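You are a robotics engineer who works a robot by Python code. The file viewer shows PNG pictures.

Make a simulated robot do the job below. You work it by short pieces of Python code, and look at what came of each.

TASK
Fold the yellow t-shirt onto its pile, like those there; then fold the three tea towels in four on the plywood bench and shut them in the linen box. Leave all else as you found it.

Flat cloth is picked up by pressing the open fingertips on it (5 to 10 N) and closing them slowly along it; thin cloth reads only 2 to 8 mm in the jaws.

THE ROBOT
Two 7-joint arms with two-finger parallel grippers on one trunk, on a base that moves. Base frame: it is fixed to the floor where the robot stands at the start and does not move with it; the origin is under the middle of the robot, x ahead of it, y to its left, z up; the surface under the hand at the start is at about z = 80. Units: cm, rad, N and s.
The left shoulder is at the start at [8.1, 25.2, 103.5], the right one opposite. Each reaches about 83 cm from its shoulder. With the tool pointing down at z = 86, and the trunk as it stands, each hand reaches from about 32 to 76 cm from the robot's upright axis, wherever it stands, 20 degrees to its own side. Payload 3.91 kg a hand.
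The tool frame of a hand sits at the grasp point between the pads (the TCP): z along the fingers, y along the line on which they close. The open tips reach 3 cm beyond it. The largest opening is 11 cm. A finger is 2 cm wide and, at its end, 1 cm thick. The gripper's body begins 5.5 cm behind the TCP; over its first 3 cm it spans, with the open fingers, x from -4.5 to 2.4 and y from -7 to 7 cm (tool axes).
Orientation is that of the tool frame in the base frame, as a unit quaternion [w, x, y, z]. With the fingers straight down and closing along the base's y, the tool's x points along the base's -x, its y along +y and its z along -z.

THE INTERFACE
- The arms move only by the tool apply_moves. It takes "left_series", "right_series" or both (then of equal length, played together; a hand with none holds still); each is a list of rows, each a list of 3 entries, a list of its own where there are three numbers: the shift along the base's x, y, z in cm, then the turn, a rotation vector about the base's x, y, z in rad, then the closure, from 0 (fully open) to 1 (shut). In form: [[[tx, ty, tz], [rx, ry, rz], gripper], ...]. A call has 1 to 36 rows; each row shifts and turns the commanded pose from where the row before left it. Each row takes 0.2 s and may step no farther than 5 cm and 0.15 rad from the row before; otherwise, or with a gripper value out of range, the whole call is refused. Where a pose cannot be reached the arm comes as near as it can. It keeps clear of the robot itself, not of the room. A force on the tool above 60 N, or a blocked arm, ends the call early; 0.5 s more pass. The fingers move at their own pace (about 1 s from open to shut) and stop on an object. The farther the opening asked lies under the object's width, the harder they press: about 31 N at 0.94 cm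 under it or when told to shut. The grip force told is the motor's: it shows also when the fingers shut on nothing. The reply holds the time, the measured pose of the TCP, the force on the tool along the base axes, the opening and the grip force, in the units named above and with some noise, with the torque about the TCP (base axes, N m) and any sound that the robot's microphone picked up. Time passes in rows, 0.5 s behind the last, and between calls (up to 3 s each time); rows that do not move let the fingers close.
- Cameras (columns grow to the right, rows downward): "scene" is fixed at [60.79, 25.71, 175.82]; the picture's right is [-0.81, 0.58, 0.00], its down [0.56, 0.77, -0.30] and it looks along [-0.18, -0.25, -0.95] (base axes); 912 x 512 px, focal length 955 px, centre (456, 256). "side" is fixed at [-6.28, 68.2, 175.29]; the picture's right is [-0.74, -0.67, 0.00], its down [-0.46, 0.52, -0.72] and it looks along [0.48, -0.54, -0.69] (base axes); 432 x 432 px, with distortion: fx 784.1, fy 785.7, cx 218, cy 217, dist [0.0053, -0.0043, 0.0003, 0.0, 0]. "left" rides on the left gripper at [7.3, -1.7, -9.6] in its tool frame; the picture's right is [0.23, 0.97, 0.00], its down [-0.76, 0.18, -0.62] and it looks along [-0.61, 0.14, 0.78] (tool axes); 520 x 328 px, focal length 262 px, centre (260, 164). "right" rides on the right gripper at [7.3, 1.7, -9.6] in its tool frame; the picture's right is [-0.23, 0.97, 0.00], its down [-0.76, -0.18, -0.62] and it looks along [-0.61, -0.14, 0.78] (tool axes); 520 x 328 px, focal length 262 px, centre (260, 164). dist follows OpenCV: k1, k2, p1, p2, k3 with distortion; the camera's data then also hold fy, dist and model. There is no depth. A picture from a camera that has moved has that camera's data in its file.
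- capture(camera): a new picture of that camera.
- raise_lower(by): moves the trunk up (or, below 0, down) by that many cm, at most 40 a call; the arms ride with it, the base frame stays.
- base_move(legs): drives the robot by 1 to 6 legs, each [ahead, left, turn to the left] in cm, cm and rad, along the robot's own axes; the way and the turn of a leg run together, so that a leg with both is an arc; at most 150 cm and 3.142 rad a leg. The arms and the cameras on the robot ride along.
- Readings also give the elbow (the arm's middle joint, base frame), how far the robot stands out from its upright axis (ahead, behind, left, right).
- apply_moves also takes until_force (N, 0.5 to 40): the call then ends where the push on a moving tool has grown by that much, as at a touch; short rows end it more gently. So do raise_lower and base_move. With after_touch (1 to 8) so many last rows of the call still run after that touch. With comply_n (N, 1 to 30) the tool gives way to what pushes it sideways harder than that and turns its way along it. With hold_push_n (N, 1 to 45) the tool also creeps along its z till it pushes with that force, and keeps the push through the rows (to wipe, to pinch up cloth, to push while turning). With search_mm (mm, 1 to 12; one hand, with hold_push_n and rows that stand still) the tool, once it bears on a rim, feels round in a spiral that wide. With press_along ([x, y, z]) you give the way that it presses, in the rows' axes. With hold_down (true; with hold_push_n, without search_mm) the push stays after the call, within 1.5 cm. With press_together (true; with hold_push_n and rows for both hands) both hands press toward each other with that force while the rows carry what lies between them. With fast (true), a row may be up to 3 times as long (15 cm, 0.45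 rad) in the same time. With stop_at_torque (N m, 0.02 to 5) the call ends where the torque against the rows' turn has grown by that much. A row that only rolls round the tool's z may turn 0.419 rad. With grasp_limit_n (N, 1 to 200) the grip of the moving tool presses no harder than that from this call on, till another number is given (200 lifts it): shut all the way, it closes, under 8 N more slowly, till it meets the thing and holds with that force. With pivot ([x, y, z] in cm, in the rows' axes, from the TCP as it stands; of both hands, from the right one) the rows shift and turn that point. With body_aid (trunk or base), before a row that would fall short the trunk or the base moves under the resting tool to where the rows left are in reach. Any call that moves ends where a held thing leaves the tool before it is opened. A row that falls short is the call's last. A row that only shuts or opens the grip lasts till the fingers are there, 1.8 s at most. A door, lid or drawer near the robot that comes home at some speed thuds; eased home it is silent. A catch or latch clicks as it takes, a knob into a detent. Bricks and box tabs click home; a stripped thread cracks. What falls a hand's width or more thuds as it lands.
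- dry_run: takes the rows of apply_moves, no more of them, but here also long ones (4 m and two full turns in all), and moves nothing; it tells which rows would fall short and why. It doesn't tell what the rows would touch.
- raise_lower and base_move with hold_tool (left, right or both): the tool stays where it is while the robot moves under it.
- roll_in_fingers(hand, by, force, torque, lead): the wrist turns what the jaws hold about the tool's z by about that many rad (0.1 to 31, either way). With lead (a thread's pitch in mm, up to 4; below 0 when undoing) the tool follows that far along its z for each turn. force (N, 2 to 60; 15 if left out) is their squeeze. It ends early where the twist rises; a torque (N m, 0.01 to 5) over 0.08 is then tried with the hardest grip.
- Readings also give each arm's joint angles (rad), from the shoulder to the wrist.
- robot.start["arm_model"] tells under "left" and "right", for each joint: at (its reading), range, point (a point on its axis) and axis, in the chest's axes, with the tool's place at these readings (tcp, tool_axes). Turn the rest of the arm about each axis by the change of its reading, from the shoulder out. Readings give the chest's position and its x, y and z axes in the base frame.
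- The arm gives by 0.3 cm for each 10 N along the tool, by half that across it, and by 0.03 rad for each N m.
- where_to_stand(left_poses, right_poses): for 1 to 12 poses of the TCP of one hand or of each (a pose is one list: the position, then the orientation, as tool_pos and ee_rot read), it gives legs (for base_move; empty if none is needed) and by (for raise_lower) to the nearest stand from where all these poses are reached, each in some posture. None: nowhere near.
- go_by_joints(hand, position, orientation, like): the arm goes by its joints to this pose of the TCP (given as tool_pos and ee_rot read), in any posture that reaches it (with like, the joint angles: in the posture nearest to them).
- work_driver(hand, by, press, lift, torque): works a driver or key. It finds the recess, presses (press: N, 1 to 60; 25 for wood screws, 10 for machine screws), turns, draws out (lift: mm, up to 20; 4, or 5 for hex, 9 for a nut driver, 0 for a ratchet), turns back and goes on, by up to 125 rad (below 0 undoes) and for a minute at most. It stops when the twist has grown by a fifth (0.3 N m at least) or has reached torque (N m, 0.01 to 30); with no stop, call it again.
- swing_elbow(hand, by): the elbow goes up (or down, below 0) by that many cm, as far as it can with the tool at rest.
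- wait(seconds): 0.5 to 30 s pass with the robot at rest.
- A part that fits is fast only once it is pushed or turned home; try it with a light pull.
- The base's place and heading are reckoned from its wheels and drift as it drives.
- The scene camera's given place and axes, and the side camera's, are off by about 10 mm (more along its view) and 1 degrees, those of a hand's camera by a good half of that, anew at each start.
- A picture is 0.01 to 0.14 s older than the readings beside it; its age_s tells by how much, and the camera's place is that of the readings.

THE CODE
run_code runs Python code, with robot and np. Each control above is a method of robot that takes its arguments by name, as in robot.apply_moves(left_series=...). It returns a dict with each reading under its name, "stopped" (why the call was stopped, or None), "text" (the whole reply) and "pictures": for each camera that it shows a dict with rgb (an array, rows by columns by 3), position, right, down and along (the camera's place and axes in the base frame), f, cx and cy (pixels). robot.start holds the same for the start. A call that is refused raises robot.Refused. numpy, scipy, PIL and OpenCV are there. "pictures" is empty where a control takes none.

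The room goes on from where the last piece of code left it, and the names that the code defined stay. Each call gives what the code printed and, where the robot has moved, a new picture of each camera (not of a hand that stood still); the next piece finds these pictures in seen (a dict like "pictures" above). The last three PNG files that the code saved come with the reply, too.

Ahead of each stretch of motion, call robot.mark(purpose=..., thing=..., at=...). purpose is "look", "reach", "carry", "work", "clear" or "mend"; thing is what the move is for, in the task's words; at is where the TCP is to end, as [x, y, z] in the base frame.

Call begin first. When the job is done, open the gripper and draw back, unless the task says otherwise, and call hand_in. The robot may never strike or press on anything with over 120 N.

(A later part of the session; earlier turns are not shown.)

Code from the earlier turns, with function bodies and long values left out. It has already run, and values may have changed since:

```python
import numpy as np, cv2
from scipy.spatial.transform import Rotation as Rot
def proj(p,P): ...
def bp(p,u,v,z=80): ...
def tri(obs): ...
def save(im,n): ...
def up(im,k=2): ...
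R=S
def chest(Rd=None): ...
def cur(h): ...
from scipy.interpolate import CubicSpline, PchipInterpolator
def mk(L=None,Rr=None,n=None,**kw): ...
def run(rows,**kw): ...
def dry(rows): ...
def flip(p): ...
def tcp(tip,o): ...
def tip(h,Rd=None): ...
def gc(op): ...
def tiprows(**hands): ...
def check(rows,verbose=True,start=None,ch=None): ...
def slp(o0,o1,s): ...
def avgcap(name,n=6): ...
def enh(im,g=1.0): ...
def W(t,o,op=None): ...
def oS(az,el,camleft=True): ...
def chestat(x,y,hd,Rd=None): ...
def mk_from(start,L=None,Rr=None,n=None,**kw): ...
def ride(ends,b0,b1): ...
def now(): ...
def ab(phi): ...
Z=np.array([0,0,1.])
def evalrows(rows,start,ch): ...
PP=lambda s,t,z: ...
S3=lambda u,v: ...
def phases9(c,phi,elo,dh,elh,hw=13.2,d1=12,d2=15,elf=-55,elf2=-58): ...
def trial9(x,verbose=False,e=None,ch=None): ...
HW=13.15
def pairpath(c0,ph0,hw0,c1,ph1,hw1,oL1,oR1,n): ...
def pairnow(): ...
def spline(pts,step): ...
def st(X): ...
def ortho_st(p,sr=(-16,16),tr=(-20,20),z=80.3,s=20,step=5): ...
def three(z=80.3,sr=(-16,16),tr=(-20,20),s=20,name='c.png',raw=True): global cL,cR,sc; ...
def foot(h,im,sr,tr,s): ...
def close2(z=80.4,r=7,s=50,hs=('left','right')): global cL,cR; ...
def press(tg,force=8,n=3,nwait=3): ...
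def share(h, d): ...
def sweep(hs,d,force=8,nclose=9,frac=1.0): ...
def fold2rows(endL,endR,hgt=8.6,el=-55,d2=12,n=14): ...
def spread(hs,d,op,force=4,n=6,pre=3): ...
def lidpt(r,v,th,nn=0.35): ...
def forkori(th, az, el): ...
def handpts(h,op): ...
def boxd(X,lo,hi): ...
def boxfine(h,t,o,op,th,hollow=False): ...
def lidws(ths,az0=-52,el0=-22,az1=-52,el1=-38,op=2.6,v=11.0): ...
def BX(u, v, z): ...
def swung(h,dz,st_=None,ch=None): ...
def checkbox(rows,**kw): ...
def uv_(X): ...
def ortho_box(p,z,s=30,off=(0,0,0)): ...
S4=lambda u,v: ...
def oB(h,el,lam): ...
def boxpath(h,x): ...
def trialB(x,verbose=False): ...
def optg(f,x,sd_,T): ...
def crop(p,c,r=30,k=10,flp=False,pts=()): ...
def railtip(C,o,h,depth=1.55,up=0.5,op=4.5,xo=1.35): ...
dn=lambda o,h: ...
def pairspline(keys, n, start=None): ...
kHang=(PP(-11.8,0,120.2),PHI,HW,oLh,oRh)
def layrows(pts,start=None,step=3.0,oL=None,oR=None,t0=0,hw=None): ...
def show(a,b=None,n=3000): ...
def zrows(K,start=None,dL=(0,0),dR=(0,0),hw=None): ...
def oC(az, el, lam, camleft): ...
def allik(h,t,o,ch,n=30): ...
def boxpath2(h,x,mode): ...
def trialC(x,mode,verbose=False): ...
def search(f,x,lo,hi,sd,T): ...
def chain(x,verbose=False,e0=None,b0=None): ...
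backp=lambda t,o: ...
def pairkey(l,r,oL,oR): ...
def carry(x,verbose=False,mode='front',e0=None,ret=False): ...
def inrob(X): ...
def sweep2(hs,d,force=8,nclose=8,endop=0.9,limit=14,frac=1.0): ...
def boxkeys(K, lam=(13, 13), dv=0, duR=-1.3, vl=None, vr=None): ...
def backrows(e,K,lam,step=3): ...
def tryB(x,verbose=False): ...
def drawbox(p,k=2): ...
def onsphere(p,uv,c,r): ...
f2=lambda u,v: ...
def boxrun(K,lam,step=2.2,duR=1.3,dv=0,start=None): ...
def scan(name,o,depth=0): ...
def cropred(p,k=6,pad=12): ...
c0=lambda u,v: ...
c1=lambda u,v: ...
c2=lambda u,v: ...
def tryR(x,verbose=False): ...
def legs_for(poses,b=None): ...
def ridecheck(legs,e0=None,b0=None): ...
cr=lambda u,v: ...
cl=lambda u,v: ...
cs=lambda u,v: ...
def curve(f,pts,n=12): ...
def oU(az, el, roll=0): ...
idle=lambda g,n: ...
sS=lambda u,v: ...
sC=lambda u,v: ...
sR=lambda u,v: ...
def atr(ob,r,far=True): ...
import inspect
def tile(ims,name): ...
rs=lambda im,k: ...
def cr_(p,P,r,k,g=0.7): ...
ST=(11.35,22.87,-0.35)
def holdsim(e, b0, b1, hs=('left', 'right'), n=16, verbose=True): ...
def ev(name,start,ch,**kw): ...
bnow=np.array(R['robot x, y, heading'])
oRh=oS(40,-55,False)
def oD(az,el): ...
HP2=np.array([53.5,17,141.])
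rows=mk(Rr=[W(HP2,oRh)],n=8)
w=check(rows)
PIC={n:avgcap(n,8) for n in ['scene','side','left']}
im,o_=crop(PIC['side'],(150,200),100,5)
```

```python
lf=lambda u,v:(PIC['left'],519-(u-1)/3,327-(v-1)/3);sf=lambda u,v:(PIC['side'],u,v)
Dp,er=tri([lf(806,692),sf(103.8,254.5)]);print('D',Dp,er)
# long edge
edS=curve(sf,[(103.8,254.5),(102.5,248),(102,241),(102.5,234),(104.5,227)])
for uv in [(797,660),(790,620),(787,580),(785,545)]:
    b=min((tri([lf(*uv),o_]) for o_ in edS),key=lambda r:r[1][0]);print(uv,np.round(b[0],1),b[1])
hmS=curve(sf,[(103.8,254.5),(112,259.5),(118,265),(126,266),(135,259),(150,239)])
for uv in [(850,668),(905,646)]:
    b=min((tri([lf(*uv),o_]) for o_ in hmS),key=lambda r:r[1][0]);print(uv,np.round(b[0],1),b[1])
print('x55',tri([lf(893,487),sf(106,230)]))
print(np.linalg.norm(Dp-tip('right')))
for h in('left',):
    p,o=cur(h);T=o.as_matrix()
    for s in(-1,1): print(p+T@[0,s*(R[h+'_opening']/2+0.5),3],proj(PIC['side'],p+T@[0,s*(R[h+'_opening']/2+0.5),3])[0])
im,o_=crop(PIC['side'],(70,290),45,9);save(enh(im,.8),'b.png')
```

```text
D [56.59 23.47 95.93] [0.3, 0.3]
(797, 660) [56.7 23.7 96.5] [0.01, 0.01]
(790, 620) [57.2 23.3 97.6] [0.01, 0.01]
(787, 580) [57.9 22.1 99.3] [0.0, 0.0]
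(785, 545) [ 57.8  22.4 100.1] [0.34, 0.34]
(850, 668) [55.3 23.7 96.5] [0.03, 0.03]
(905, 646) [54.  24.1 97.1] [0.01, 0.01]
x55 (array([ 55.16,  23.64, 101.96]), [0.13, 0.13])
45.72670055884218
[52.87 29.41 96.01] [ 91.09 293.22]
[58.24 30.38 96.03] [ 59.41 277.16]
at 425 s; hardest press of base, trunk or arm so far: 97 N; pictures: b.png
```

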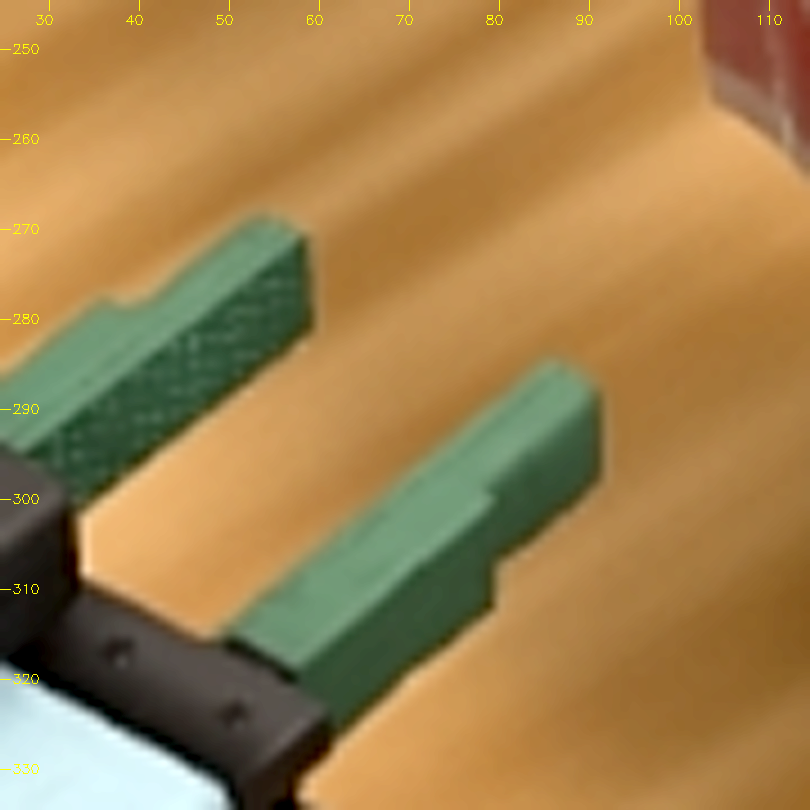

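```python
oG=oD(-55,-8);f_=ab(-55)[0];tG=np.array([56.6,23.5,97.4])+f_*1.7+ab(-145)[0]*0.3
r1=mk(L=[W([54.6,27.2,96.4],oD(-62,-9),6.8),W(tG,oG,6.8)],n=7)['left_series']
rows={'left_series':r1+[[[0,0,0],[0,0,0],gc(v)] for v in(5.2,3.6,2.0,0,0)]};w=check(rows)
if w>2 and dry(rows):
    robot.mark(purpose='reach',thing='red tea towel',at=list(map(float,tcp(tG,oG))))
    run(rows);print(R['stopped'],tip('left'),R['left_opening'],R['left_grasp_force'],R['left_force'])
    PIC={n:avgcap(n,6) for n in ['side','left']}
    save(up(enh(flip(PIC['left']),0.8),3),'a.png');im,o_=crop(PIC['side'],(120,220),80,6);save(enh(im,.8),'b.png')
```

```text
left clear {'Lwall': (3.5, 'elb')} elbow end [ 21.52  59.47 105.02] zmin 104.3 maxerr 0.0 q [ 1.1   0.35 -1.34  1.46  2.25 -0.18 -1.32]
12 rows: every row is in reach
None [57.35 21.81 97.34] 0.22 15.6 [0.0, 0.1, -0.1]
at 431 s; hardest press of base, trunk or arm so far: 97 N; pictures: scene, left, side, a.png, b.png
```

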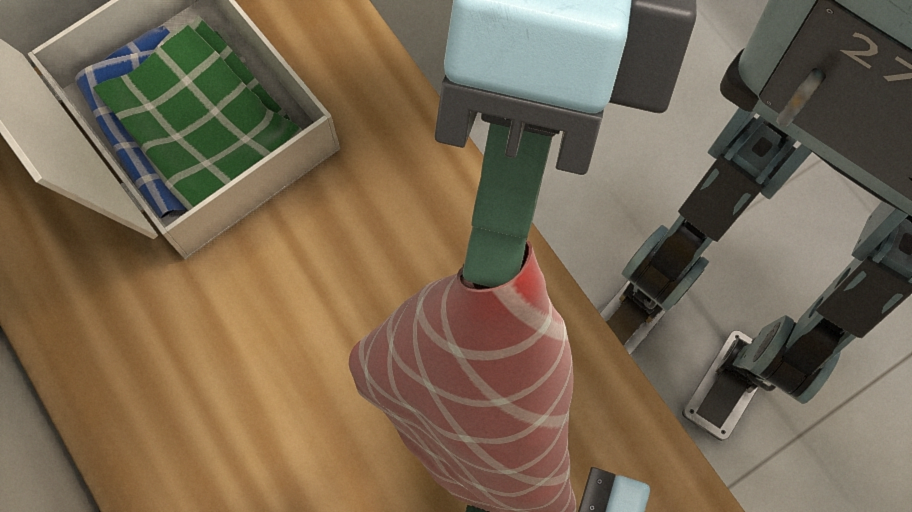

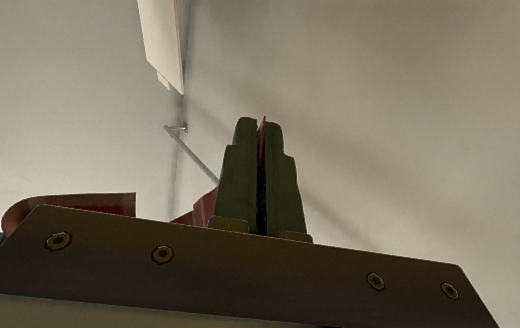

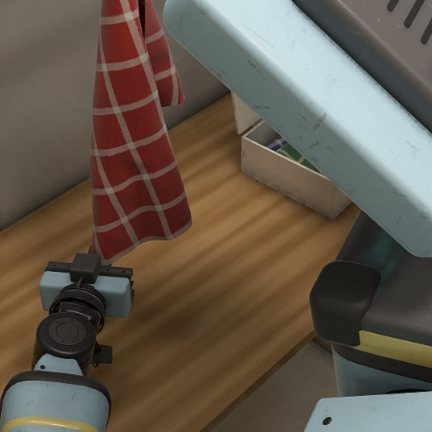

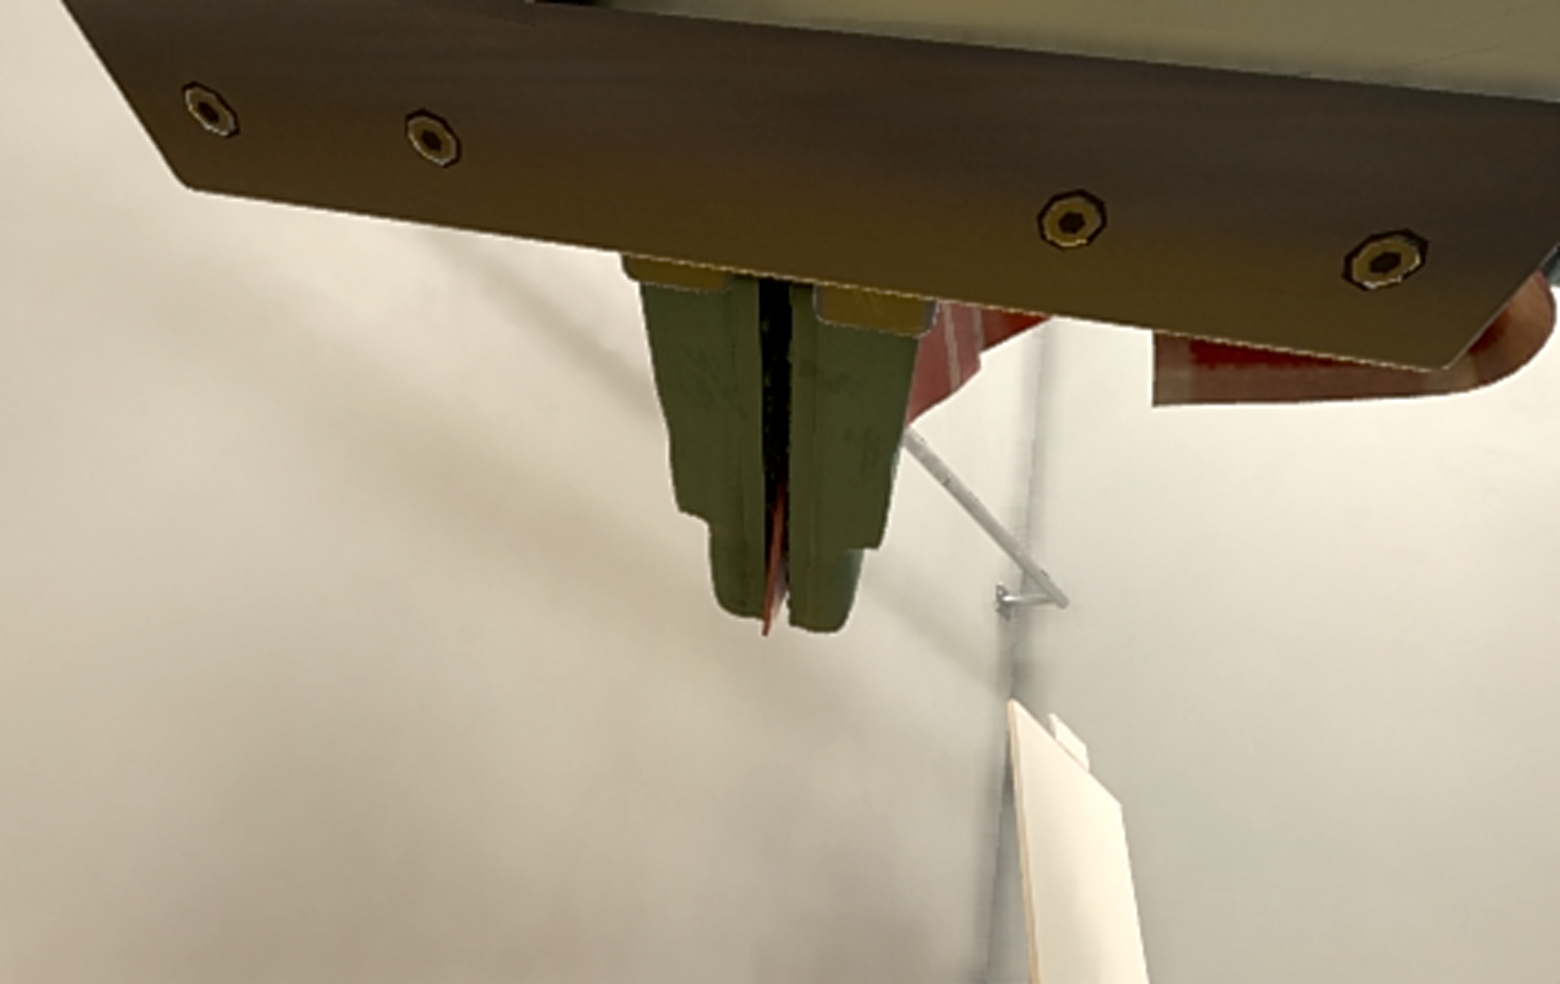

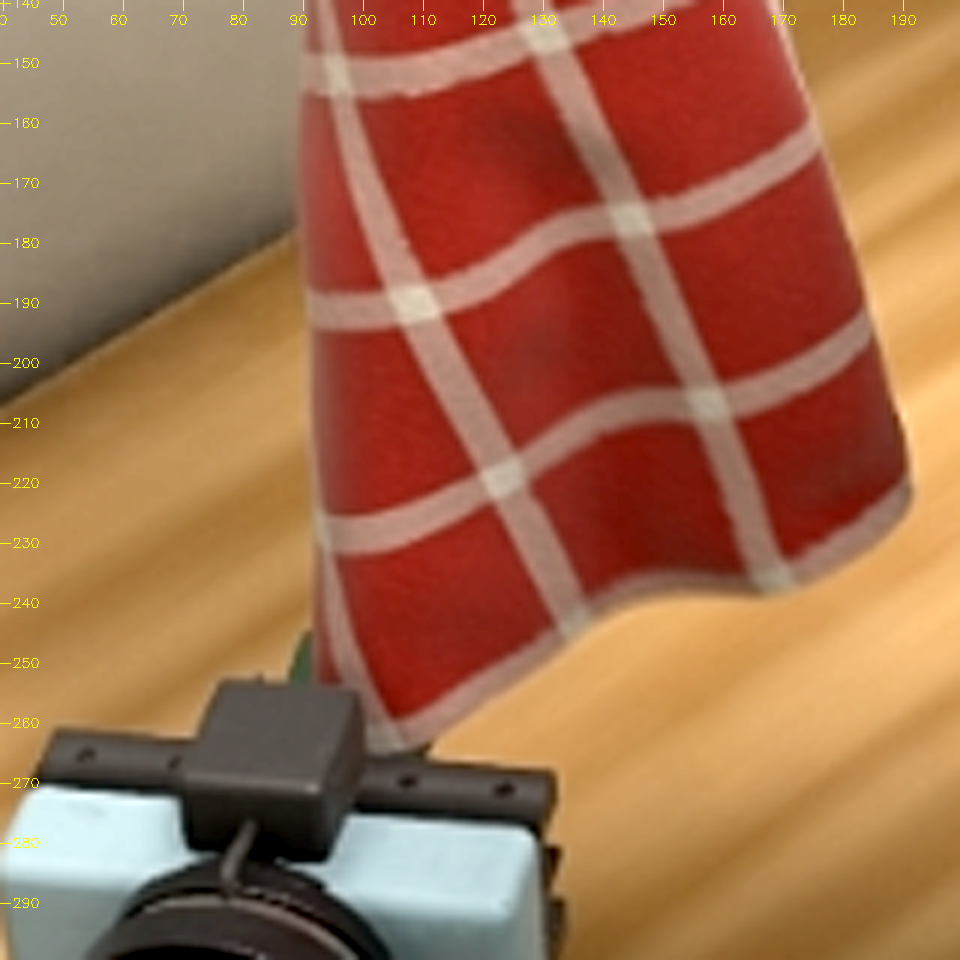

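```python
def diagrows(l1,r1,oL1,oR1,n,dist):
    l0,r0=tip('left'),tip('right');oL0,oR0=cur('left')[1],cur('right')[1]
    d0=(l0-r0)/np.linalg.norm(l0-r0);d1=(l1-r1)/np.linalg.norm(l1-r1);ax=np.cross(d0,d1);ang=np.arcsin(np.linalg.norm(ax)) if d0@d1>0 else np.pi-np.arcsin(np.linalg.norm(ax));ax/=np.linalg.norm(ax)
    L0,L1=np.linalg.norm(l0-r0),np.linalg.norm(l1-r1);s=np.arange(1,n+1)/n;s=s-0.6*np.sin(2*np.pi*s)/(2*np.pi);L=[];Rr=[]
    for u in s:
        c=(l0+r0)/2*(1-u)+(l1+r1)/2*u;d=Rot.from_rotvec(ax*ang*u).apply(d0);ln=np.interp(u,[0,.2,.8,1],[L0,dist,dist,L1])
        L.append((c+d*ln/2,slp(oL0,oL1,u)));Rr.append((c-d*ln/2,slp(oR0,oR1,u)))
    return L,Rr
for l1,oL1 in(((61,42,109),oD(-78,-75)),((61,42,109),oD(-70,-78)),((60,41,109),oD(-65,-80))):
    l1=np.array(l1,float);r1=l1-ab(103)[0]*42.8+Z*1.5
    L,Rr=diagrows(l1,r1,oL1,oRh,18,42.3);rows=tiprows(left=L,right=Rr);print(r1,min(w[0][2] for w in L));check(rows);e=dict(check.ends)
    e=ev('lay',e,chest(),L=[W(l1+[-22,-4,-24],oD(-72,-86))],Rr=[W(r1+[-22,-4,-23],oRh)])
dry(rows)
```

```text
[ 70.63   0.3  110.5 ] 97.28247254765483
left clear {'Lwall': (0.6, 'elb')} elbow end [ 29.95  55.25 131.34] zmin 106.1 maxerr 0.0 q [ 2.01  0.16 -1.93  0.84  2.19 -1.36 -1.05]
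right clear {} elbow end [ 37.65 -27.3  123.07] zmin 123.1 maxerr 0.0 q [ 1.64  1.12 -1.27  1.64  1.46 -1.15 -1.47]
lay 11 {'err': np.float64(0.0), 'clr': (1.0, 'relb/Rwall'), 'ff': np.float64(51.3), 'lim': 0.17} {'left': array([ 1.97,  0.25, -2.39,  1.86,  1.56, -0.71, -0.01]), 'right': array([ 1.09,  1.51, -1.59,  2.26,  0.56, -0.58, -0.76])}
[ 70.63   0.3  110.5 ] 97.28247254765483
left clear {'Lwall': (0.7, 'elb')} elbow end [ 29.79  54.53 132.98] zmin 106.2 maxerr 0.0 q [ 2.07  0.13 -2.06  0.88  2.25 -1.31 -0.9 ]
right clear {} elbow end [ 37.65 -27.3  123.07] zmin 123.1 maxerr 0.0 q [ 1.64  1.12 -1.27  1.64  1.46 -1.15 -1.47]
lay 11 {'err': np.float64(0.0), 'clr': (1.0, 'relb/Rwall'), 'ff': np.float64(51.3), 'lim': 0.06} {'left': array([ 2.04,  0.16, -2.51,  1.86,  1.65, -0.58, -0.02]), 'right': array([ 1.09,  1.51, -1.59,  2.26,  0.56, -0.58, -0.76])}
[ 69.63  -0.7  110.5 ] 97.28247254765483
left clear {'Lwall': (0.9, 'elb')} elbow end [ 29.35  53.97 135.  ] zmin 106.3 maxerr 0.0 q [ 2.14  0.11 -2.16  0.97  2.32 -1.24 -0.77]
right clear {} elbow end [ 36.65 -28.33 123.17] zmin 123.2 maxerr 0.0 q [ 1.63  1.16 -1.27  1.69  1.47 -1.14 -1.47]
lay 11 {'err': np.float64(0.0), 'clr': (0.5, 'relb/Rwall'), 'ff': np.float64(51.3), 'lim': 0.04} {'left': array([ 2.07,  0.12, -2.53,  1.89,  1.63, -0.55,  0.05]), 'right': array([ 1.1 ,  1.55, -1.63,  2.28,  0.53, -0.55, -0.74])}
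18 rows: every row is in reach
at 431 s; hardest press of base, trunk or arm so far: 97 N; pictures: scene, side
```

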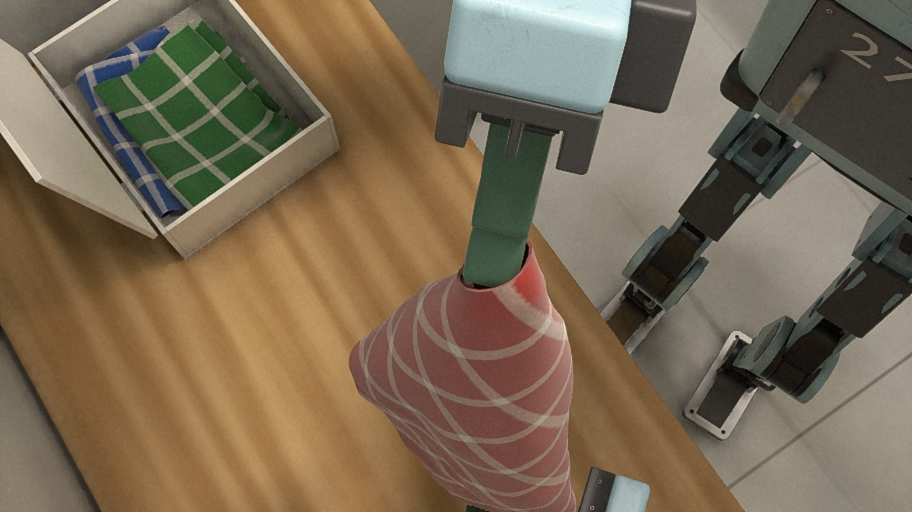

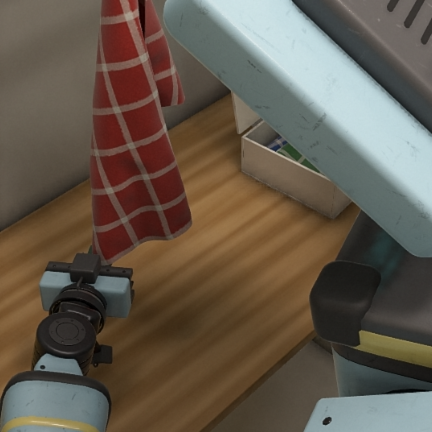

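```python
def diagrows(l1,r1,fL,oR1,n,dist,cpow=1.0):
    l0,r0=tip('left'),tip('right');oL0,oR0=cur('left')[1],cur('right')[1]
    d0=(l0-r0)/np.linalg.norm(l0-r0);d1=(l1-r1)/np.linalg.norm(l1-r1);ax=np.cross(d0,d1);ang=np.arccos(d0@d1);ax/=np.linalg.norm(ax)
    L0,L1=np.linalg.norm(l0-r0),np.linalg.norm(l1-r1);s=np.arange(1,n+1)/n;s=s-0.6*np.sin(2*np.pi*s)/(2*np.pi);L=[];Rr=[]
    for u in s:
        wv=np.array([1-(1-u)**cpow,u,u]);c=(l0+r0)/2*(1-wv)+(l1+r1)/2*wv;d=Rot.from_rotvec(ax*ang*u).apply(d0);ln=np.interp(u,[0,.2,.8,1],[L0,dist,dist,L1])
        L.append((c+d*ln/2,fL(u)));Rr.append((c-d*ln/2,slp(oR0,oR1,u)))
    return L,Rr
oR1=oS(24,-60,False)
for l1,azs,els,cp in(((62,43,109),(-55,-76,-80),(-8,-28,-72),2),((62,43,109),(-55,-74,-80),(-8,-38,-72),2.5),((62,43,109),(-55,-66,-80),(-8,-42,-72),2.5)):
    l1=np.array(l1,float);r1=l1-ab(102)[0]*42.8+Z*1.5
    fL=lambda u:oD(float(PchipInterpolator([0,.35,1],azs)(min(u,1))),float(PchipInterpolator([0,.35,1],els)(min(u,1))))
    L,Rr=diagrows(l1,r1,fL,oR1,18,42.3,cp);rows=tiprows(left=L,right=Rr);print(r1,min(w[0][2] for w in L),max(np.linalg.norm(r[1]) for r in rows['left_series']));check(rows);e=dict(check.ends)
    e=ev('lay',e,chest(),L=[W(l1+[-21,-3,-24],oD(-85,-84))],Rr=[W(r1+[-21,-3,-23],oR1)])
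```

```text
[ 70.9    1.14 110.5 ] 97.28515093636523 0.10092099484250044
left clear {'Lwall': (5.7, 'elb')} elbow end [ 30.48  55.17 128.44] zmin 105.5 maxerr 0.0 q [ 1.9   0.15 -1.69  0.71  2.01 -1.47 -1.13]
right clear {'rail': (5.0, 'body')} elbow end [ 39.61 -25.05 124.07] zmin 124.1 maxerr 0.0 q [ 1.71  1.03 -1.34  1.65  1.32 -1.29 -1.08]
lay 11 {'err': np.float64(0.0), 'clr': (0.9, 'lelb/Lwall'), 'ff': np.float64(48.6), 'lim': 0.23} {'left': array([ 1.72,  0.47, -2.06,  1.77,  1.46, -0.99, -0.43]), 'right': array([ 1.19,  1.36, -1.62,  2.28,  0.54, -0.92, -0.43])}
[ 70.9    1.14 110.5 ] 97.28515093636523 0.11489748213081086
left clear {'Lwall': (5.0, 'elb')} elbow end [ 30.44  55.05 129.11] zmin 106.3 maxerr 0.0 q [ 1.93  0.15 -1.77  0.71  2.09 -1.44 -1.15]
right clear {'rail': (4.9, 'body')} elbow end [ 39.61 -25.05 124.07] zmin 124.1 maxerr 0.0 q [ 1.71  1.03 -1.34  1.65  1.32 -1.29 -1.08]
lay 11 {'err': np.float64(0.0), 'clr': (1.6, 'lelb/Lwall'), 'ff': np.float64(48.6), 'lim': 0.23} {'left': array([ 1.8 ,  0.43, -2.16,  1.77,  1.52, -0.91, -0.43]), 'right': array([ 1.19,  1.36, -1.62,  2.28,  0.54, -0.92, -0.43])}
[ 70.9    1.14 110.5 ] 97.28515093636523 0.1154085326134944
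left clear {'Lwall': (4.1, 'elb')} elbow end [ 30.38  54.77 130.07] zmin 106.8 maxerr 0.0 q [ 1.97  0.14 -1.89  0.71  2.21 -1.4  -1.17]
right clear {'rail': (4.9, 'body')} elbow end [ 39.61 -25.05 124.07] zmin 124.1 maxerr 0.0 q [ 1.71  1.03 -1.34  1.65  1.32 -1.29 -1.08]
lay 11 {'err': np.float64(0.0), 'clr': (2.9, 'lelb/Lwall'), 'ff': np.float64(48.6), 'lim': 0.23} {'left': array([ 1.9 ,  0.35, -2.31,  1.77,  1.62, -0.77, -0.43]), 'right': array([ 1.19,  1.36, -1.62,  2.28,  0.54, -0.92, -0.43])}
at 431 s; hardest press of base, trunk or arm so far: 97 N; pictures: none, as the robot has not moved
```

```python
if dry(rows):
    robot.mark(purpose='work',thing='red tea towel',at=list(map(float,tcp(*L[-1]))))
    run(rows);print(R['stopped'],tip('left'),tip('right'),R['left_opening'],R['right_opening'],R['left_force'],R['right_force'],R['left_elbow'],R['left_joint angles'])
```

```text
18 rows: every row is in reach
None [ 62.02  42.98 109.03] [ 70.92   1.12 110.54] 0.22 0.19 [0.2, -0.3, -0.4] [-0.8, 0.7, -0.1] [30.42, 54.52, 129.91] [1.955, 0.131, -1.878, 0.695, 2.199, -1.417, -1.171]
at 435 s; hardest press of base, trunk or arm so far: 97 N; pictures: scene, right, left, side
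```

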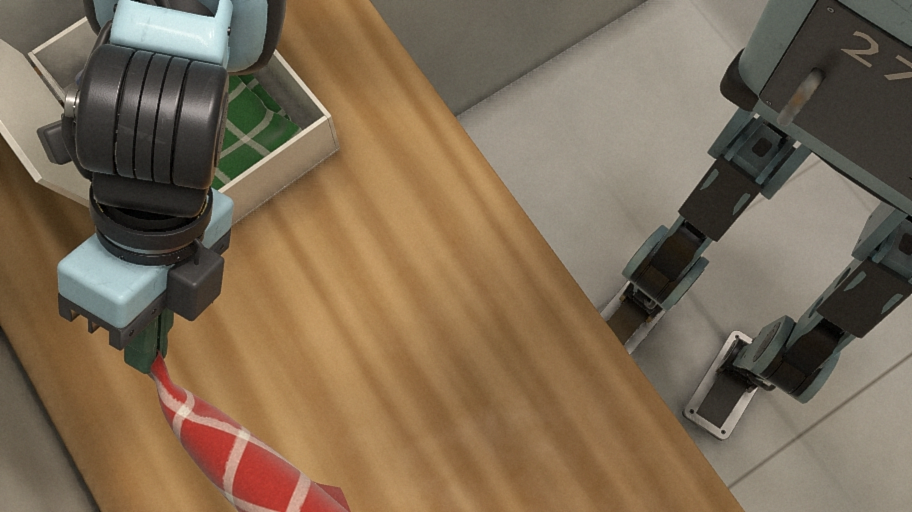

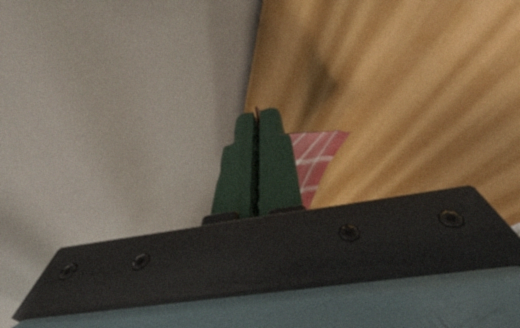

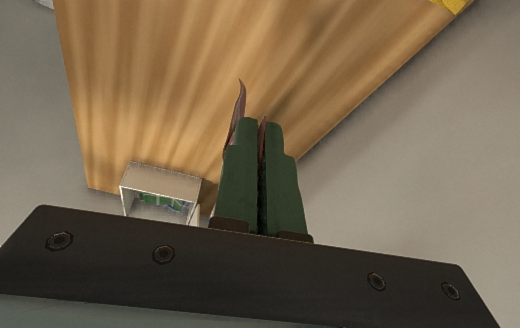

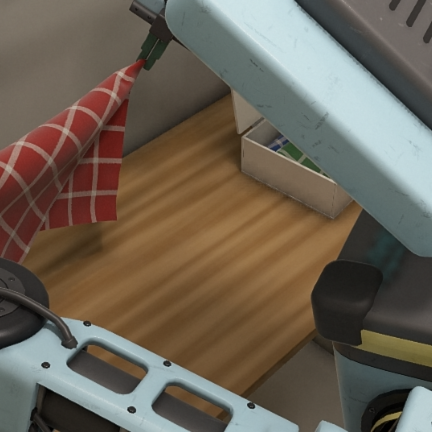

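```python
PIC={n:avgcap(n,6) for n in ['scene','side','left','right']}
print('C11',tri([(PIC['side'],116.3,220),(PIC['right'],349.5,131),(PIC['scene'],343,489)]))
tile([enh(crop(PIC['side'],(100,160),120,4)[0],.8),enh(crop(PIC['scene'],(230,420),120,4)[0],.8)],'a.png')
print('B',[np.round(bp(PIC['left'],240.5,78,z),1) for z in(82,85,88)])
```

```text
C11 (array([65.65, 14.16, 90.18]), [0.19, 0.54, 0.45])
B [array([63.9, 24.8, 82. ]), array([63.5, 27.2, 85. ]), array([63.1, 29.5, 88. ])]
at 435 s; hardest press of base, trunk or arm so far: 97 N; pictures: a.png
```

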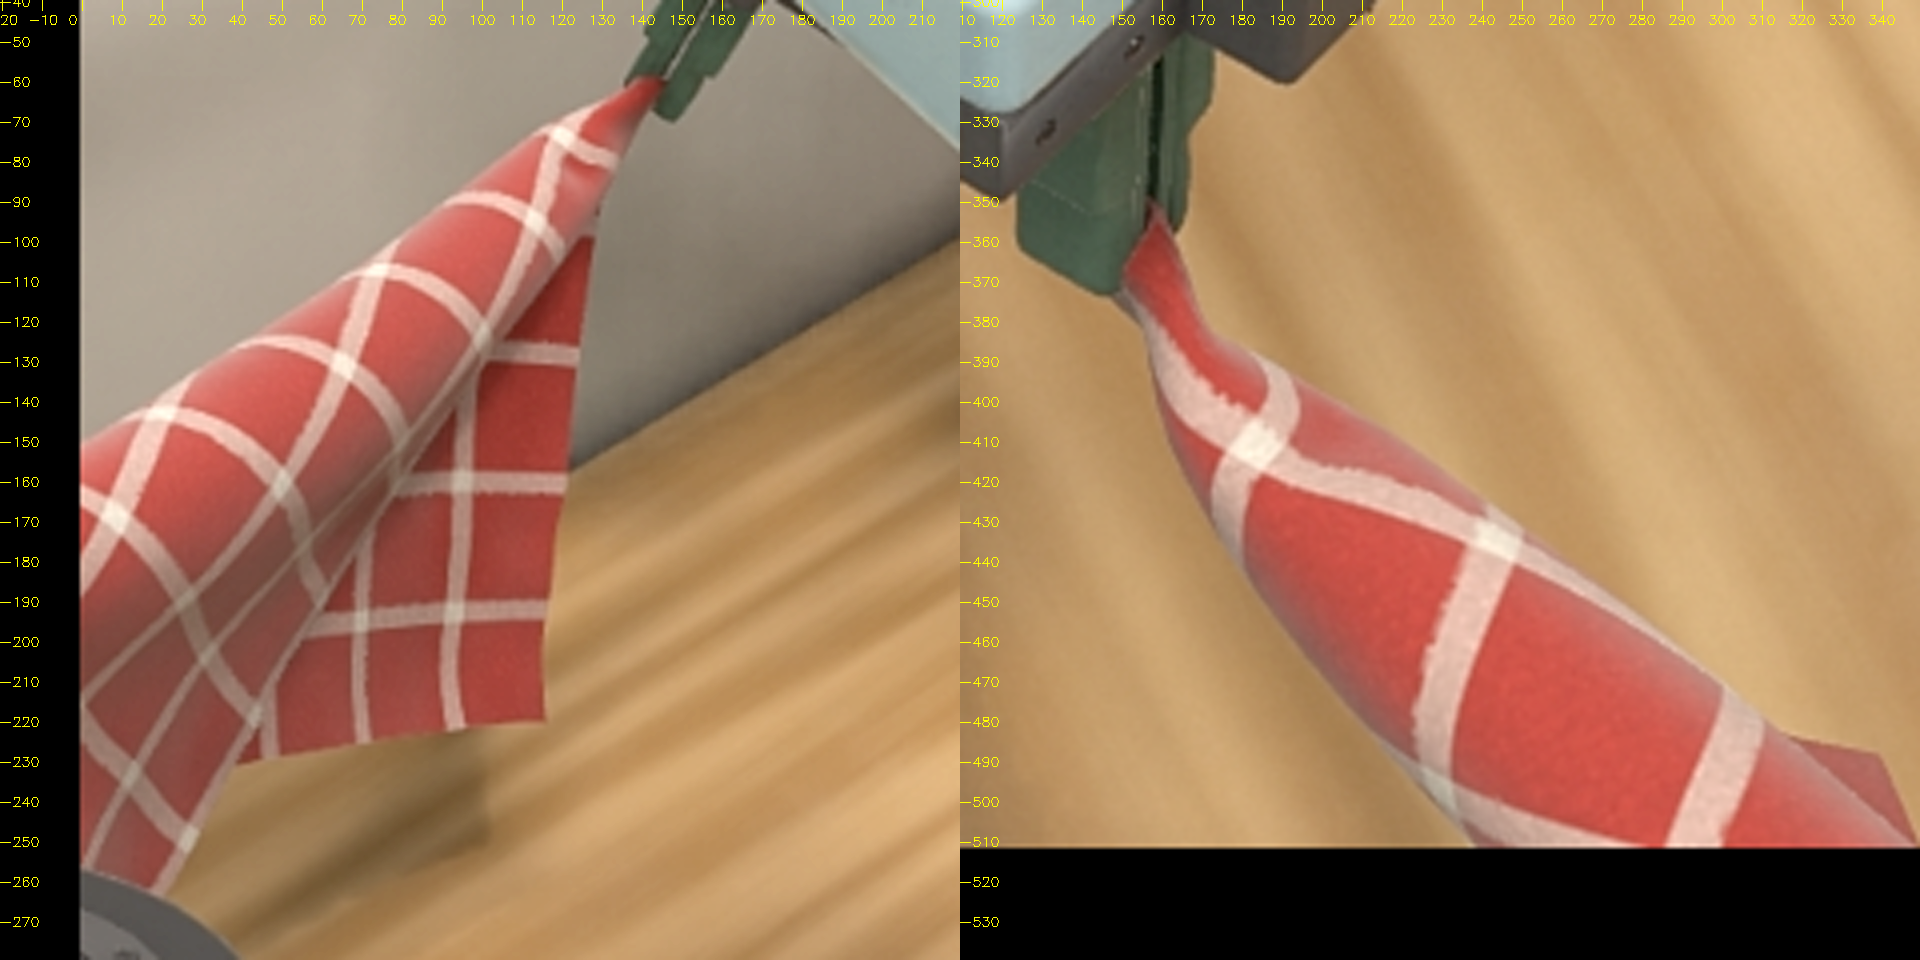

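```python
oL0=cur('left')[1]
for oLe,oRe,dy in((oD(-85,-84),oS(20,-62,False),0),(oD(-80,-84),oS(15,-65,False),0),(oD(-78,-80),oS(15,-70,False),-.5)):
    Lw=[W([61.3,42.6,102],slp(oL0,oLe,.2)),W([55,42+dy,97.3],slp(oL0,oLe,.45)),W([47.5,41.6+dy,91],slp(oL0,oLe,.75)),W([42.8,41.6+dy,84.3],oLe)]
    Rw=[W([70.2,0.9,103.3],slp(oR1,oRe,.2)),W([63.8,0.2+dy,98.7],slp(oR1,oRe,.45)),W([56,-0.2+dy,92.5],slp(oR1,oRe,.75)),W([50.8,-0.2+dy,86],oRe)]
    rows=mk(L=Lw,Rr=Rw,n=18);check(rows);e=dict(check.ends)
    l=np.cumsum([r[0] for r in rows['left_series']],0)+cur('left')[0];r_=np.cumsum([r[0] for r in rows['right_series']],0)+cur('right')[0]
    print(np.round(np.linalg.norm(l-r_,axis=1),1))
    e=ev('rel',e,chest(),L=[W([44,42.5,87.5],slp(oLe,oS(-8,-90),.3)),W([50.8,41.7,91],oS(-8,-90))])
    e=holdsim(e,bnow,ST,('right',));print(e['left'][0])
```

```text
left clear {'Lwall': (2.9, 'elb')} elbow end [ 27.14  62.21 125.62] zmin 125.6 maxerr 0.0 q [ 1.86  0.37 -2.29  1.68  1.66 -0.79 -0.53]
right clear {'Rwall': (5.3, 'elb'), 'lid': (5.1, 'cam')} elbow end [ 32.28 -30.94 117.03] zmin 117.0 maxerr 0.0 q [ 1.17  1.25 -1.59  2.22  0.56 -1.01 -0.36]
[44.  43.9 43.9 43.8 43.7 43.7 43.7 43.7 43.6 43.6 43.5 43.5 43.4 43.3 43.3 43.2 43.2 43.1]
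rel 4 {'err': np.float64(0.0), 'clr': (3.0, 'lelb/Lwall'), 'ff': np.float64(47.1), 'lim': 0.29} {'left': array([ 1.91,  0.24, -2.18,  1.4 ,  1.84, -1.04, -0.95]), 'right': array([ 1.17,  1.25, -1.59,  2.22,  0.56, -1.01, -0.36])}
hold {'relb/Rwall': 5.4, 'rcam/box': 8.0} err 0 {'left': array([ 1.91,  0.24, -2.18,  1.4 ,  1.84, -1.04, -0.95]), 'right': array([ 1.33,  0.66, -1.65,  1.93,  0.79, -1.  , -0.82])}
[61.95 14.   94.  ]
left clear {'Lwall': (2.9, 'elb')} elbow end [ 27.21  62.08 125.92] zmin 125.9 maxerr 0.0 q [ 1.87  0.36 -2.3   1.69  1.65 -0.77 -0.43]
right clear {'lid': (5.3, 'cam')} elbow end [ 33.19 -30.19 116.79] zmin 116.8 maxerr 0.0 q [ 1.2   1.22 -1.59  2.21  0.63 -1.09 -0.3 ]
[44.  43.9 43.9 43.8 43.7 43.7 43.7 43.6 43.6 43.5 43.4 43.4 43.3 43.2 43.2 43.1 43.1 43. ]
rel 4 {'err': np.float64(0.0), 'clr': (3.1, 'lelb/Lwall'), 'ff': np.float64(45.8), 'lim': 0.28} {'left': array([ 1.92,  0.24, -2.18,  1.4 ,  1.85, -1.04, -0.95]), 'right': array([ 1.2 ,  1.22, -1.59,  2.21,  0.63, -1.09, -0.3 ])}
hold {'relb/Rwall': 6.2, 'rcam/box': 8.6} err 0 {'left': array([ 1.92,  0.24, -2.18,  1.4 ,  1.85, -1.04, -0.95]), 'right': array([ 1.34,  0.63, -1.64,  1.91,  0.81, -1.08, -0.74])}
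[61.95 14.   94.  ]
left clear {'Lwall': (2.2, 'elb')} elbow end [ 26.55  63.07 125.48] zmin 125.5 maxerr 0.0 q [ 1.86  0.4  -2.29  1.71  1.66 -0.72 -0.43]
right clear {'lid': (5.2, 'cam')} elbow end [ 33.65 -29.94 117.18] zmin 117.2 maxerr 0.0 q [ 1.24  1.21 -1.59  2.17  0.78 -1.11 -0.39]
[44.  44.  43.9 43.8 43.7 43.7 43.7 43.7 43.6 43.6 43.5 43.5 43.4 43.4 43.3 43.3 43.2 43.2]
rel 4 {'err': np.float64(0.0), 'clr': (2.2, 'lelb/Lwall'), 'ff': np.float64(45.4), 'lim': 0.29} {'left': array([ 1.92,  0.23, -2.18,  1.4 ,  1.85, -1.04, -0.95]), 'right': array([ 1.24,  1.21, -1.59,  2.17,  0.78, -1.11, -0.39])}
hold {'relb/Rwall': 6.5, 'rcam/box': 9.0} err 0 {'left': array([ 1.92,  0.23, -2.18,  1.4 ,  1.85, -1.04, -0.95]), 'right': array([ 1.36,  0.6 , -1.62,  1.86,  0.92, -1.14, -0.8 ])}
[61.95 14.   94.  ]
at 435 s; hardest press of base, trunk or arm so far: 97 N; pictures: none, as the robot has not moved
```

```python
oLe,oRe=oD(-85,-86),oS(20,-62,False)
Lw=[W([61.3,42.5,102],slp(oL0,oLe,.2)),W([55,41.8,97.3],slp(oL0,oLe,.45)),W([47.7,41.3,91],slp(oL0,oLe,.75)),W([43.2,41.2,84.0],oLe)]
Rw=[W([70.2,0.8,103.3],slp(oR1,oRe,.2)),W([63.8,0.0,98.7],slp(oR1,oRe,.45)),W([56,-0.5,92.5],slp(oR1,oRe,.75)),W([50.8,-0.6,85.5],oRe)]
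rows=mk(L=Lw,Rr=Rw,n=18);w=check(rows)
if w>2 and dry(rows):
    robot.mark(purpose='work',thing='red tea towel',at=list(map(float,Lw[-1][0])))
    run(rows);print(R['stopped'],tip('left'),tip('right'),R['left_opening'],R['right_opening'],R['left_force'],R['right_force'],R['left_elbow'],R['left_joint angles'])
```

```text
left clear {'Lwall': (3.7, 'elb')} elbow end [ 27.88  61.02 125.63] zmin 125.6 maxerr 0.0 q [ 1.86  0.33 -2.3   1.66  1.66 -0.81 -0.51]
right clear {'Rwall': (5.1, 'elb'), 'lid': (5.0, 'cam')} elbow end [ 32.09 -31.07 117.  ] zmin 117.0 maxerr 0.0 q [ 1.16  1.26 -1.6   2.21  0.55 -0.99 -0.36]
18 rows: every row is in reach
None [43.26 41.22 83.97] [50.79 -0.55 85.5 ] 0.22 0.19 [-0.2, 0.0, 0.4] [-0.6, 0.4, 0.2] [27.0, 62.51, 123.49] [1.794, 0.382, -2.187, 1.667, 1.569, -0.897, -0.497]
at 439 s; hardest press of base, trunk or arm so far: 97 N; pictures: scene, right, left, side
```

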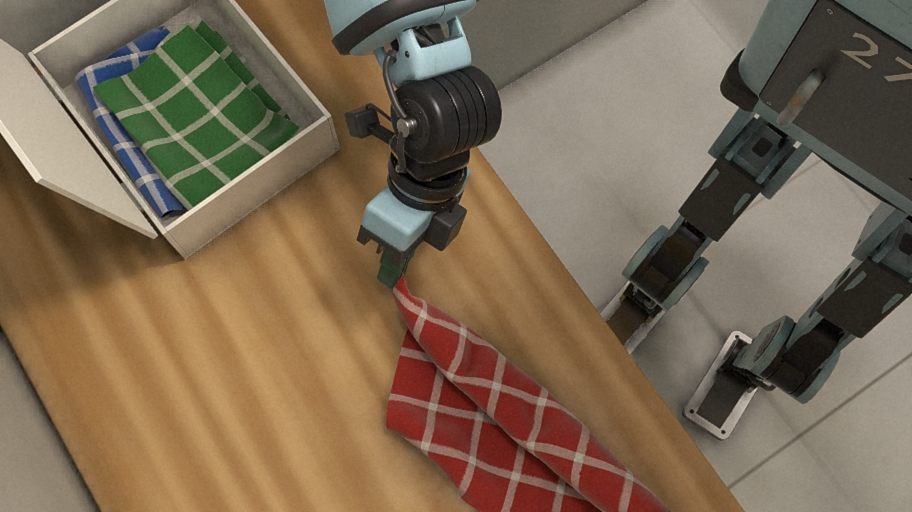

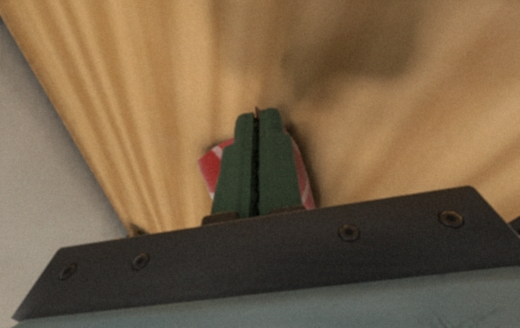

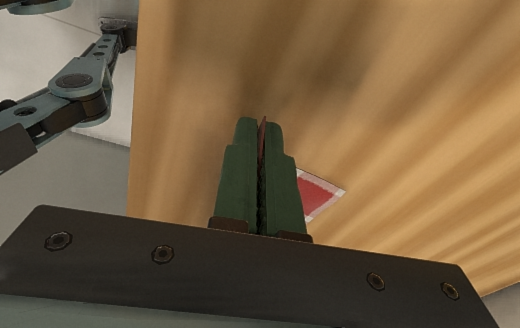

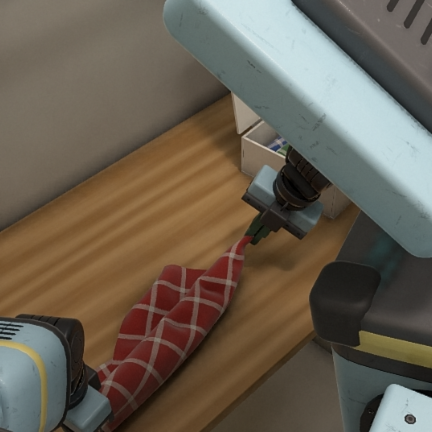

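```python
PIC={n:avgcap(n,8) for n in ['scene','side','left','right']}
save(enh(crop(PIC['scene'],(500,390),130,6)[0],.8),'a.png');save(enh(crop(PIC['side'],(175,325),110,6)[0],.8),'b.png')
print(tri([(PIC['scene'],387.5,428),(PIC['side'],165,266)]),bp(PIC['scene'],387.5,428,80.4),bp(PIC['left'],346,191,80.4))
```

```text
(array([58.82, 10.78, 81.75]), [0.1, 0.1]) [58.85 10.65 80.4 ] [53.28 35.33 80.4 ]
at 440 s; hardest press of base, trunk or arm so far: 97 N; pictures: a.png, b.png
```

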